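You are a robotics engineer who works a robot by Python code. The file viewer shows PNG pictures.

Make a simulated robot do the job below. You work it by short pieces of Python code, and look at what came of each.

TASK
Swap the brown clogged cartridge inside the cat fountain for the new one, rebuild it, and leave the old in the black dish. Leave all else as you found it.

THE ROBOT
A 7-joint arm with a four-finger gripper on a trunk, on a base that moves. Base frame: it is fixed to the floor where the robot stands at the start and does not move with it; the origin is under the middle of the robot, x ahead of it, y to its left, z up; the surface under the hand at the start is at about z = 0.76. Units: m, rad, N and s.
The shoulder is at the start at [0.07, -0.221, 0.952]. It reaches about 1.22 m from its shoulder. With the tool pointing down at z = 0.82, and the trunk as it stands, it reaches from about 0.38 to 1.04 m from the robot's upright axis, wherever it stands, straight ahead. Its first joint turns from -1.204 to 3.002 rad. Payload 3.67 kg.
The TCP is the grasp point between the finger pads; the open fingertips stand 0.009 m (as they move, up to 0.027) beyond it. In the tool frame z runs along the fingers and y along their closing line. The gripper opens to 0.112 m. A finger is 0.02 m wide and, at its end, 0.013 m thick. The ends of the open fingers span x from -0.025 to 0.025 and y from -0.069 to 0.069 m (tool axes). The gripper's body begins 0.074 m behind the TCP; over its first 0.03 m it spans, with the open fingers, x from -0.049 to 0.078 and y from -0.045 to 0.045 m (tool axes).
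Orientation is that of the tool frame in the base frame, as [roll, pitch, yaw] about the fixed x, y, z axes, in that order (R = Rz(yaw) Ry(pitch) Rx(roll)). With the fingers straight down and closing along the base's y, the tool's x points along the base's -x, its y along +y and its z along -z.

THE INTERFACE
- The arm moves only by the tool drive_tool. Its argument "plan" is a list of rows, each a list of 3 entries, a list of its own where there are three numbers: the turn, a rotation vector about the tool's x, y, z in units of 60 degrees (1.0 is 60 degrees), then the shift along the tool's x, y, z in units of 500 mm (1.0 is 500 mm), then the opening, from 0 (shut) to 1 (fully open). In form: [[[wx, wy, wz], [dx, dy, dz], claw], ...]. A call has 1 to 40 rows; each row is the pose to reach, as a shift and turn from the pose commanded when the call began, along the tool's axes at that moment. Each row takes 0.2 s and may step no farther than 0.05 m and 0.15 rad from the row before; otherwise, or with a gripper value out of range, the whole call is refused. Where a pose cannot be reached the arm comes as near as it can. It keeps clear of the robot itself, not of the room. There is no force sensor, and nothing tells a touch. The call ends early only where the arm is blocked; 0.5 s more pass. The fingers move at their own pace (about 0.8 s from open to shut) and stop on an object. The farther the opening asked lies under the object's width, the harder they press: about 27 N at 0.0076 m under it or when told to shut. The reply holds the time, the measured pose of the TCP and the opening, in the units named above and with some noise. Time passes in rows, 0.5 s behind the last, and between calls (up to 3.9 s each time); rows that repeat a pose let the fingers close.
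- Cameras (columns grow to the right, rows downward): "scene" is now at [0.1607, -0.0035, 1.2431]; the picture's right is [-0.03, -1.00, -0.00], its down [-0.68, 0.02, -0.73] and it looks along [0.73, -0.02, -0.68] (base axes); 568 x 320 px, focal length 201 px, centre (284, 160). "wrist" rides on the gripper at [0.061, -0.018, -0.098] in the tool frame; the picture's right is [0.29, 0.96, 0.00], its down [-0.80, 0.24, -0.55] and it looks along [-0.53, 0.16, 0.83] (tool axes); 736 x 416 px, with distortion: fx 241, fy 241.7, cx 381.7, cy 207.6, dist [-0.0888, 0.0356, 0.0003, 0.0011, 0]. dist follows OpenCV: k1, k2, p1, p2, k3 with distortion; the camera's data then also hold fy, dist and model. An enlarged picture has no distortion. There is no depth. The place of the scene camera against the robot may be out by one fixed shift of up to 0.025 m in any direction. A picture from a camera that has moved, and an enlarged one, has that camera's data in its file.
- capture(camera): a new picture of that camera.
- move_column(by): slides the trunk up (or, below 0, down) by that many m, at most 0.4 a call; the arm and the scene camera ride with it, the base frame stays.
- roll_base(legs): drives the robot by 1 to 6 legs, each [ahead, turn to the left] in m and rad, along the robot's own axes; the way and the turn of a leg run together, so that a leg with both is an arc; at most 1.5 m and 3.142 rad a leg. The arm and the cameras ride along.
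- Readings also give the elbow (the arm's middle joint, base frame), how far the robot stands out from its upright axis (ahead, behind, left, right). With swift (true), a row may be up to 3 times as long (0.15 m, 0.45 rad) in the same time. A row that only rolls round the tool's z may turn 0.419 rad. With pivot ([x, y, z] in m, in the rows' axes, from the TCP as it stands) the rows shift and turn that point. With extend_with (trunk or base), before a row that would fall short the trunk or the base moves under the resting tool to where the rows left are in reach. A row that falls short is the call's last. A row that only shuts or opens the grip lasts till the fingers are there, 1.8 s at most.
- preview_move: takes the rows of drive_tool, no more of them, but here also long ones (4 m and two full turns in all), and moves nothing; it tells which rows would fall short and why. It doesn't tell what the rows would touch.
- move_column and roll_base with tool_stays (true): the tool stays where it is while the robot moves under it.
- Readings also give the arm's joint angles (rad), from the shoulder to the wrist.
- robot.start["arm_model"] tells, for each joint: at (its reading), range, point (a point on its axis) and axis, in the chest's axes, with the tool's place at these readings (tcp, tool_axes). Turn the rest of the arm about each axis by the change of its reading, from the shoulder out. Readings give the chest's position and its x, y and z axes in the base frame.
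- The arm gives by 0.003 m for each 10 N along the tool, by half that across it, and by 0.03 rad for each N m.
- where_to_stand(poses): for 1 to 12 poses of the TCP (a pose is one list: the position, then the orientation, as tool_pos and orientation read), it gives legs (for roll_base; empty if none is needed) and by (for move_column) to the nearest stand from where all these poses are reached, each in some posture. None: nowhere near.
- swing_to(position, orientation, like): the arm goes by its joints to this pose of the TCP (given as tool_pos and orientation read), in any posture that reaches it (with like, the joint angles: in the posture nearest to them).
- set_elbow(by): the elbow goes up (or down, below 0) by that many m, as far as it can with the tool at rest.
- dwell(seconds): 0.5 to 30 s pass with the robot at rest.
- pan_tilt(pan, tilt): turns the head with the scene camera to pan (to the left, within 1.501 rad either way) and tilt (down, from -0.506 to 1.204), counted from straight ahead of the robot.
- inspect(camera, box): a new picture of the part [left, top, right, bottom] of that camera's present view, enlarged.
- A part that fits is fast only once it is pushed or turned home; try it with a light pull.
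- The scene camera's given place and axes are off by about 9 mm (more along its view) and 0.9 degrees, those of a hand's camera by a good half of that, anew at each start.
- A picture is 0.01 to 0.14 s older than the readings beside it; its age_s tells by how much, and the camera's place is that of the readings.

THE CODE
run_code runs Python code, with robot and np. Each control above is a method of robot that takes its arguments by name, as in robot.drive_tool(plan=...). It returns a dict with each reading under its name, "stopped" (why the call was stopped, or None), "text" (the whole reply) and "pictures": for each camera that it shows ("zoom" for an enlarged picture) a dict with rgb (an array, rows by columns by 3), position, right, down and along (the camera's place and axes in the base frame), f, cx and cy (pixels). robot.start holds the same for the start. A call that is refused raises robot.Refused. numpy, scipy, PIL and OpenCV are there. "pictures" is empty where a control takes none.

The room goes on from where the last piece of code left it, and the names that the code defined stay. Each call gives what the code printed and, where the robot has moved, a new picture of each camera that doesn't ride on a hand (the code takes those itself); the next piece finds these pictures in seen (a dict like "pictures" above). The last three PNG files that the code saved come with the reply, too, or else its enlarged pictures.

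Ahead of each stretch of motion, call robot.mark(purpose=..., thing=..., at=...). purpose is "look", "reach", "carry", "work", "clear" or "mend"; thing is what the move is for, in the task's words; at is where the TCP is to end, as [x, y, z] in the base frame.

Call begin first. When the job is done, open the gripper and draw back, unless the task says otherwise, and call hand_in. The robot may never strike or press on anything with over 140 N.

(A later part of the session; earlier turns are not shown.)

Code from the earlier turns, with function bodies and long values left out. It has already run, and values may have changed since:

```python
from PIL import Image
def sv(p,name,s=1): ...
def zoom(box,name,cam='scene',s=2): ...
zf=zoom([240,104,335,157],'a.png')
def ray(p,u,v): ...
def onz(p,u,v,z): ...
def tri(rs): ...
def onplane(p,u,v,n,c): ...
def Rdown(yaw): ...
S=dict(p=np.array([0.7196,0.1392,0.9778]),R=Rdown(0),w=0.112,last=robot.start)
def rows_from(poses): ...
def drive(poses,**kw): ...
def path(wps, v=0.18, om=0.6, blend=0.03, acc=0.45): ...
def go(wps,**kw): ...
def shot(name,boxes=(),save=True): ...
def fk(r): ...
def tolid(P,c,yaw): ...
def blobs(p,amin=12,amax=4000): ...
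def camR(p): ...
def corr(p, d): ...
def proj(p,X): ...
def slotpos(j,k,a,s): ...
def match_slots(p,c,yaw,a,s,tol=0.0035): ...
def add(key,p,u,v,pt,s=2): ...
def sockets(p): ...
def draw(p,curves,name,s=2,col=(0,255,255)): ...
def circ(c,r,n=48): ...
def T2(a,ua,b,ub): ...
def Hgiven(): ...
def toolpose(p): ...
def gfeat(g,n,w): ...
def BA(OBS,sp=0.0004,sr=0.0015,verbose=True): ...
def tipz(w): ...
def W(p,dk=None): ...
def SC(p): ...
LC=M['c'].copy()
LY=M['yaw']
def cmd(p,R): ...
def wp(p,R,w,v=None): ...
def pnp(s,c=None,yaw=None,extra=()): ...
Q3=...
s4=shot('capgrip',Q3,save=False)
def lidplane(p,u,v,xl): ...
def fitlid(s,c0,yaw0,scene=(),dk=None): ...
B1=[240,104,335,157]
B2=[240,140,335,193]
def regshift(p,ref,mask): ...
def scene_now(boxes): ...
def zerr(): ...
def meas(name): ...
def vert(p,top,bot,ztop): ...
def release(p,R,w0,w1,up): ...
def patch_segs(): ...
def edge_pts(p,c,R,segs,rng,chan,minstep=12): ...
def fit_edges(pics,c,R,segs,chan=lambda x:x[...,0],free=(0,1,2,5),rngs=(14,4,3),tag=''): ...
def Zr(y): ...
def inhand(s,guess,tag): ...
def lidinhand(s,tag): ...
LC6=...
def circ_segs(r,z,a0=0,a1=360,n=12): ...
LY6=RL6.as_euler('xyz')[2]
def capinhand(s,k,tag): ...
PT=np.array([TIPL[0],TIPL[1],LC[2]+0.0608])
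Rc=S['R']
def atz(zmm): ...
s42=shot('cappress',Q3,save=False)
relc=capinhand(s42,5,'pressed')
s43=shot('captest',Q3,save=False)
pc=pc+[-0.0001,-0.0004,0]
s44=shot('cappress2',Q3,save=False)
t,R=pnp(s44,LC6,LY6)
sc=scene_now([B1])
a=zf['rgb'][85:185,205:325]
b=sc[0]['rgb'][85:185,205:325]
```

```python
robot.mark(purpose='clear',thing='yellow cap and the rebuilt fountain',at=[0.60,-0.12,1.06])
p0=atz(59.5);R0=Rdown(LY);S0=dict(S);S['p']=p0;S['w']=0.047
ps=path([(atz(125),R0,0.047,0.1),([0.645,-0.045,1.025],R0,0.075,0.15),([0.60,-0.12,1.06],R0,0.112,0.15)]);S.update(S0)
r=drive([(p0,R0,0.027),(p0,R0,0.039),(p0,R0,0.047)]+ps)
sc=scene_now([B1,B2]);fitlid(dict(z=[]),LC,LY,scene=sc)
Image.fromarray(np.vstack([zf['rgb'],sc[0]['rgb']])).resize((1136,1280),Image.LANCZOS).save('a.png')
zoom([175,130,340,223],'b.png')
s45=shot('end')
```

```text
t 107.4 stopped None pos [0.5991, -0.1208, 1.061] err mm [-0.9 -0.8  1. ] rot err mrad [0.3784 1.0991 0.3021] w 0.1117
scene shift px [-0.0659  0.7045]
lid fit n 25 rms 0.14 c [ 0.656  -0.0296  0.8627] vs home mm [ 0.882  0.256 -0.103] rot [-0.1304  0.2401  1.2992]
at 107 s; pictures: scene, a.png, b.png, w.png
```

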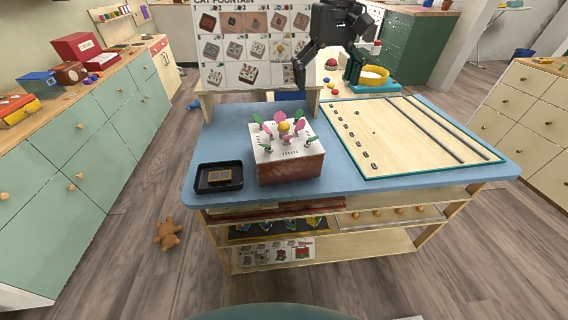

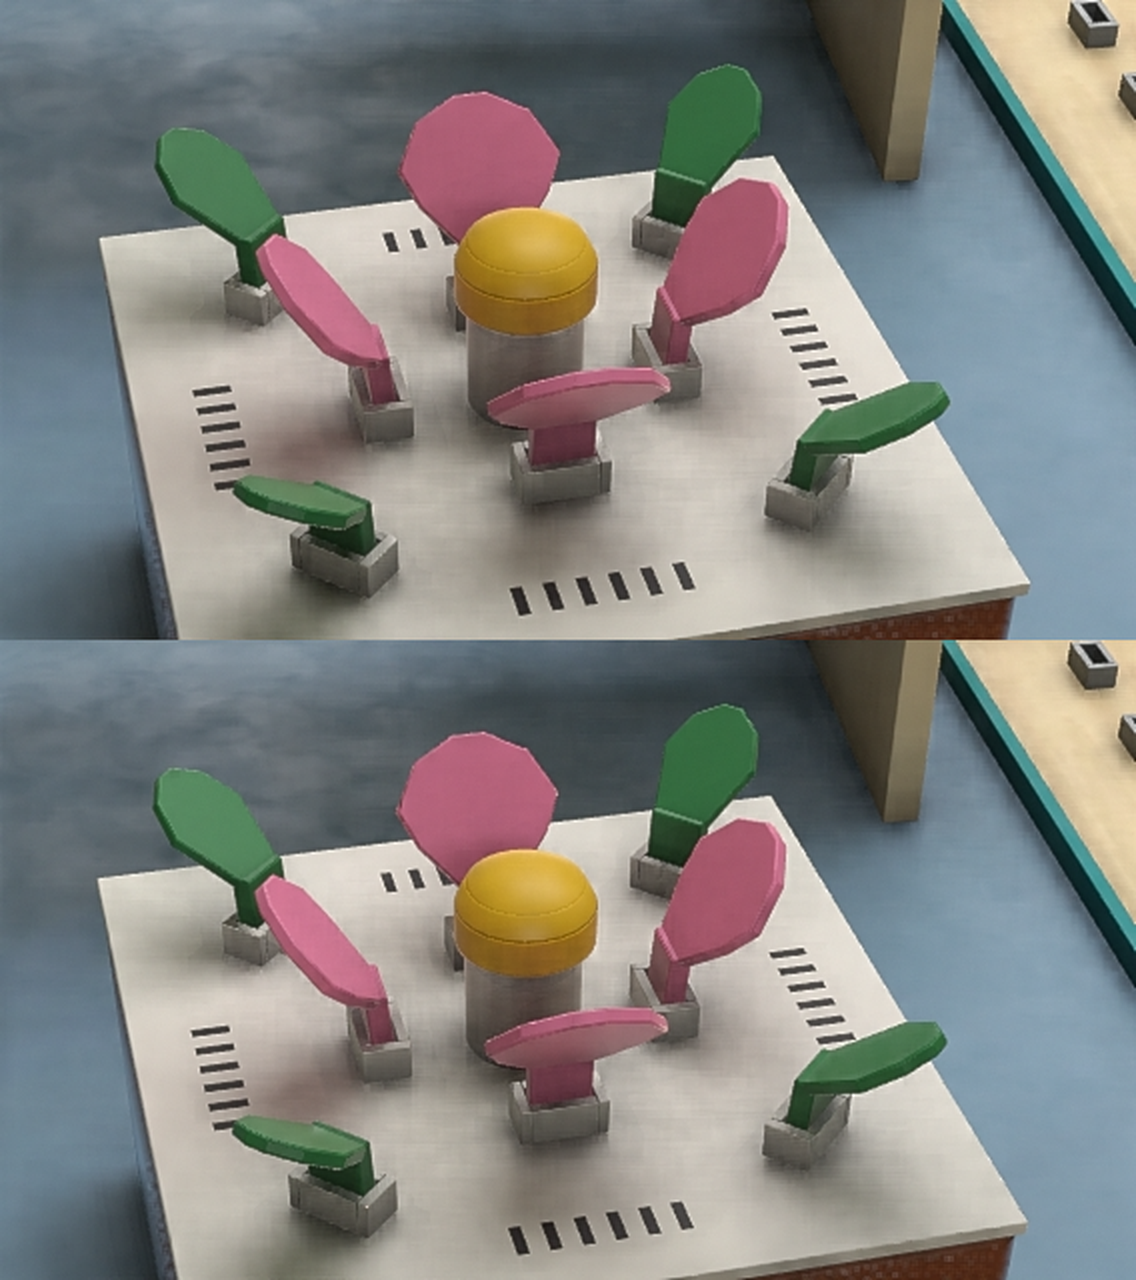

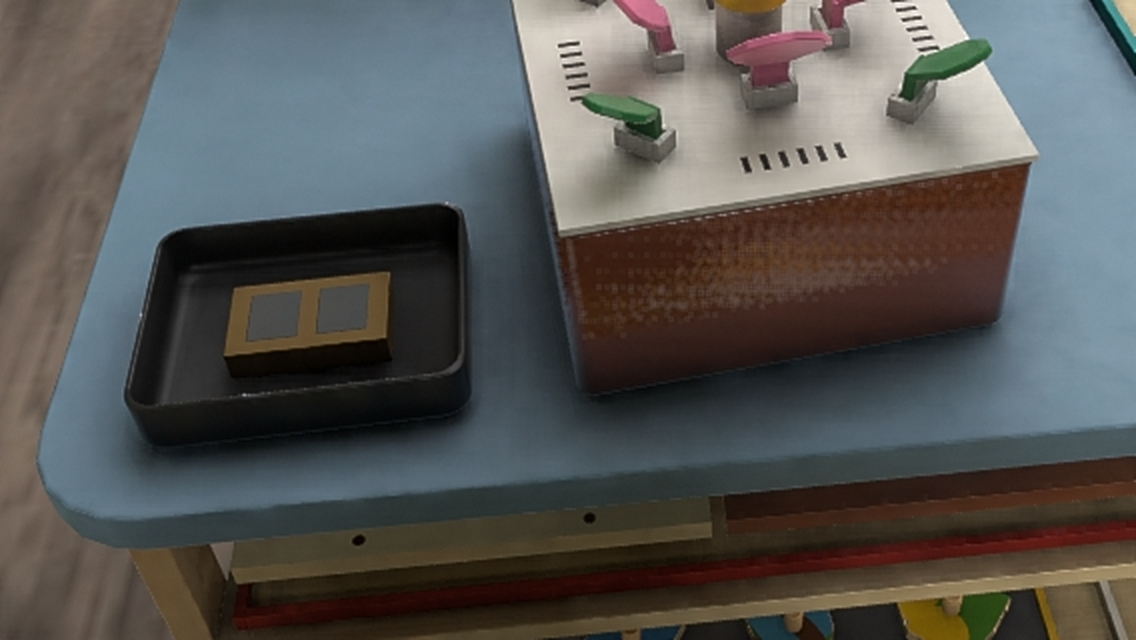

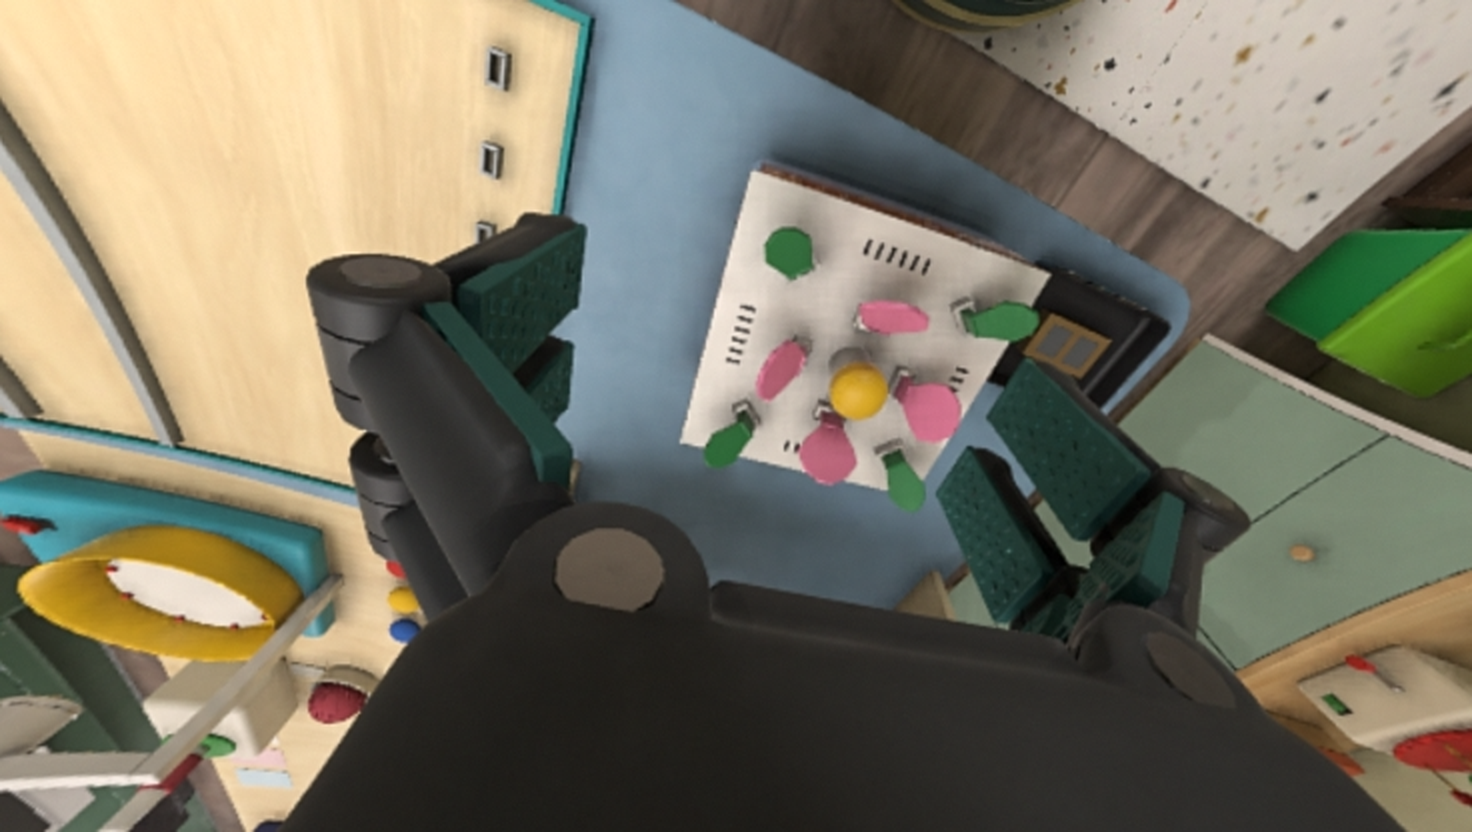

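Request:
hand_in()

```text
Handed in.
```

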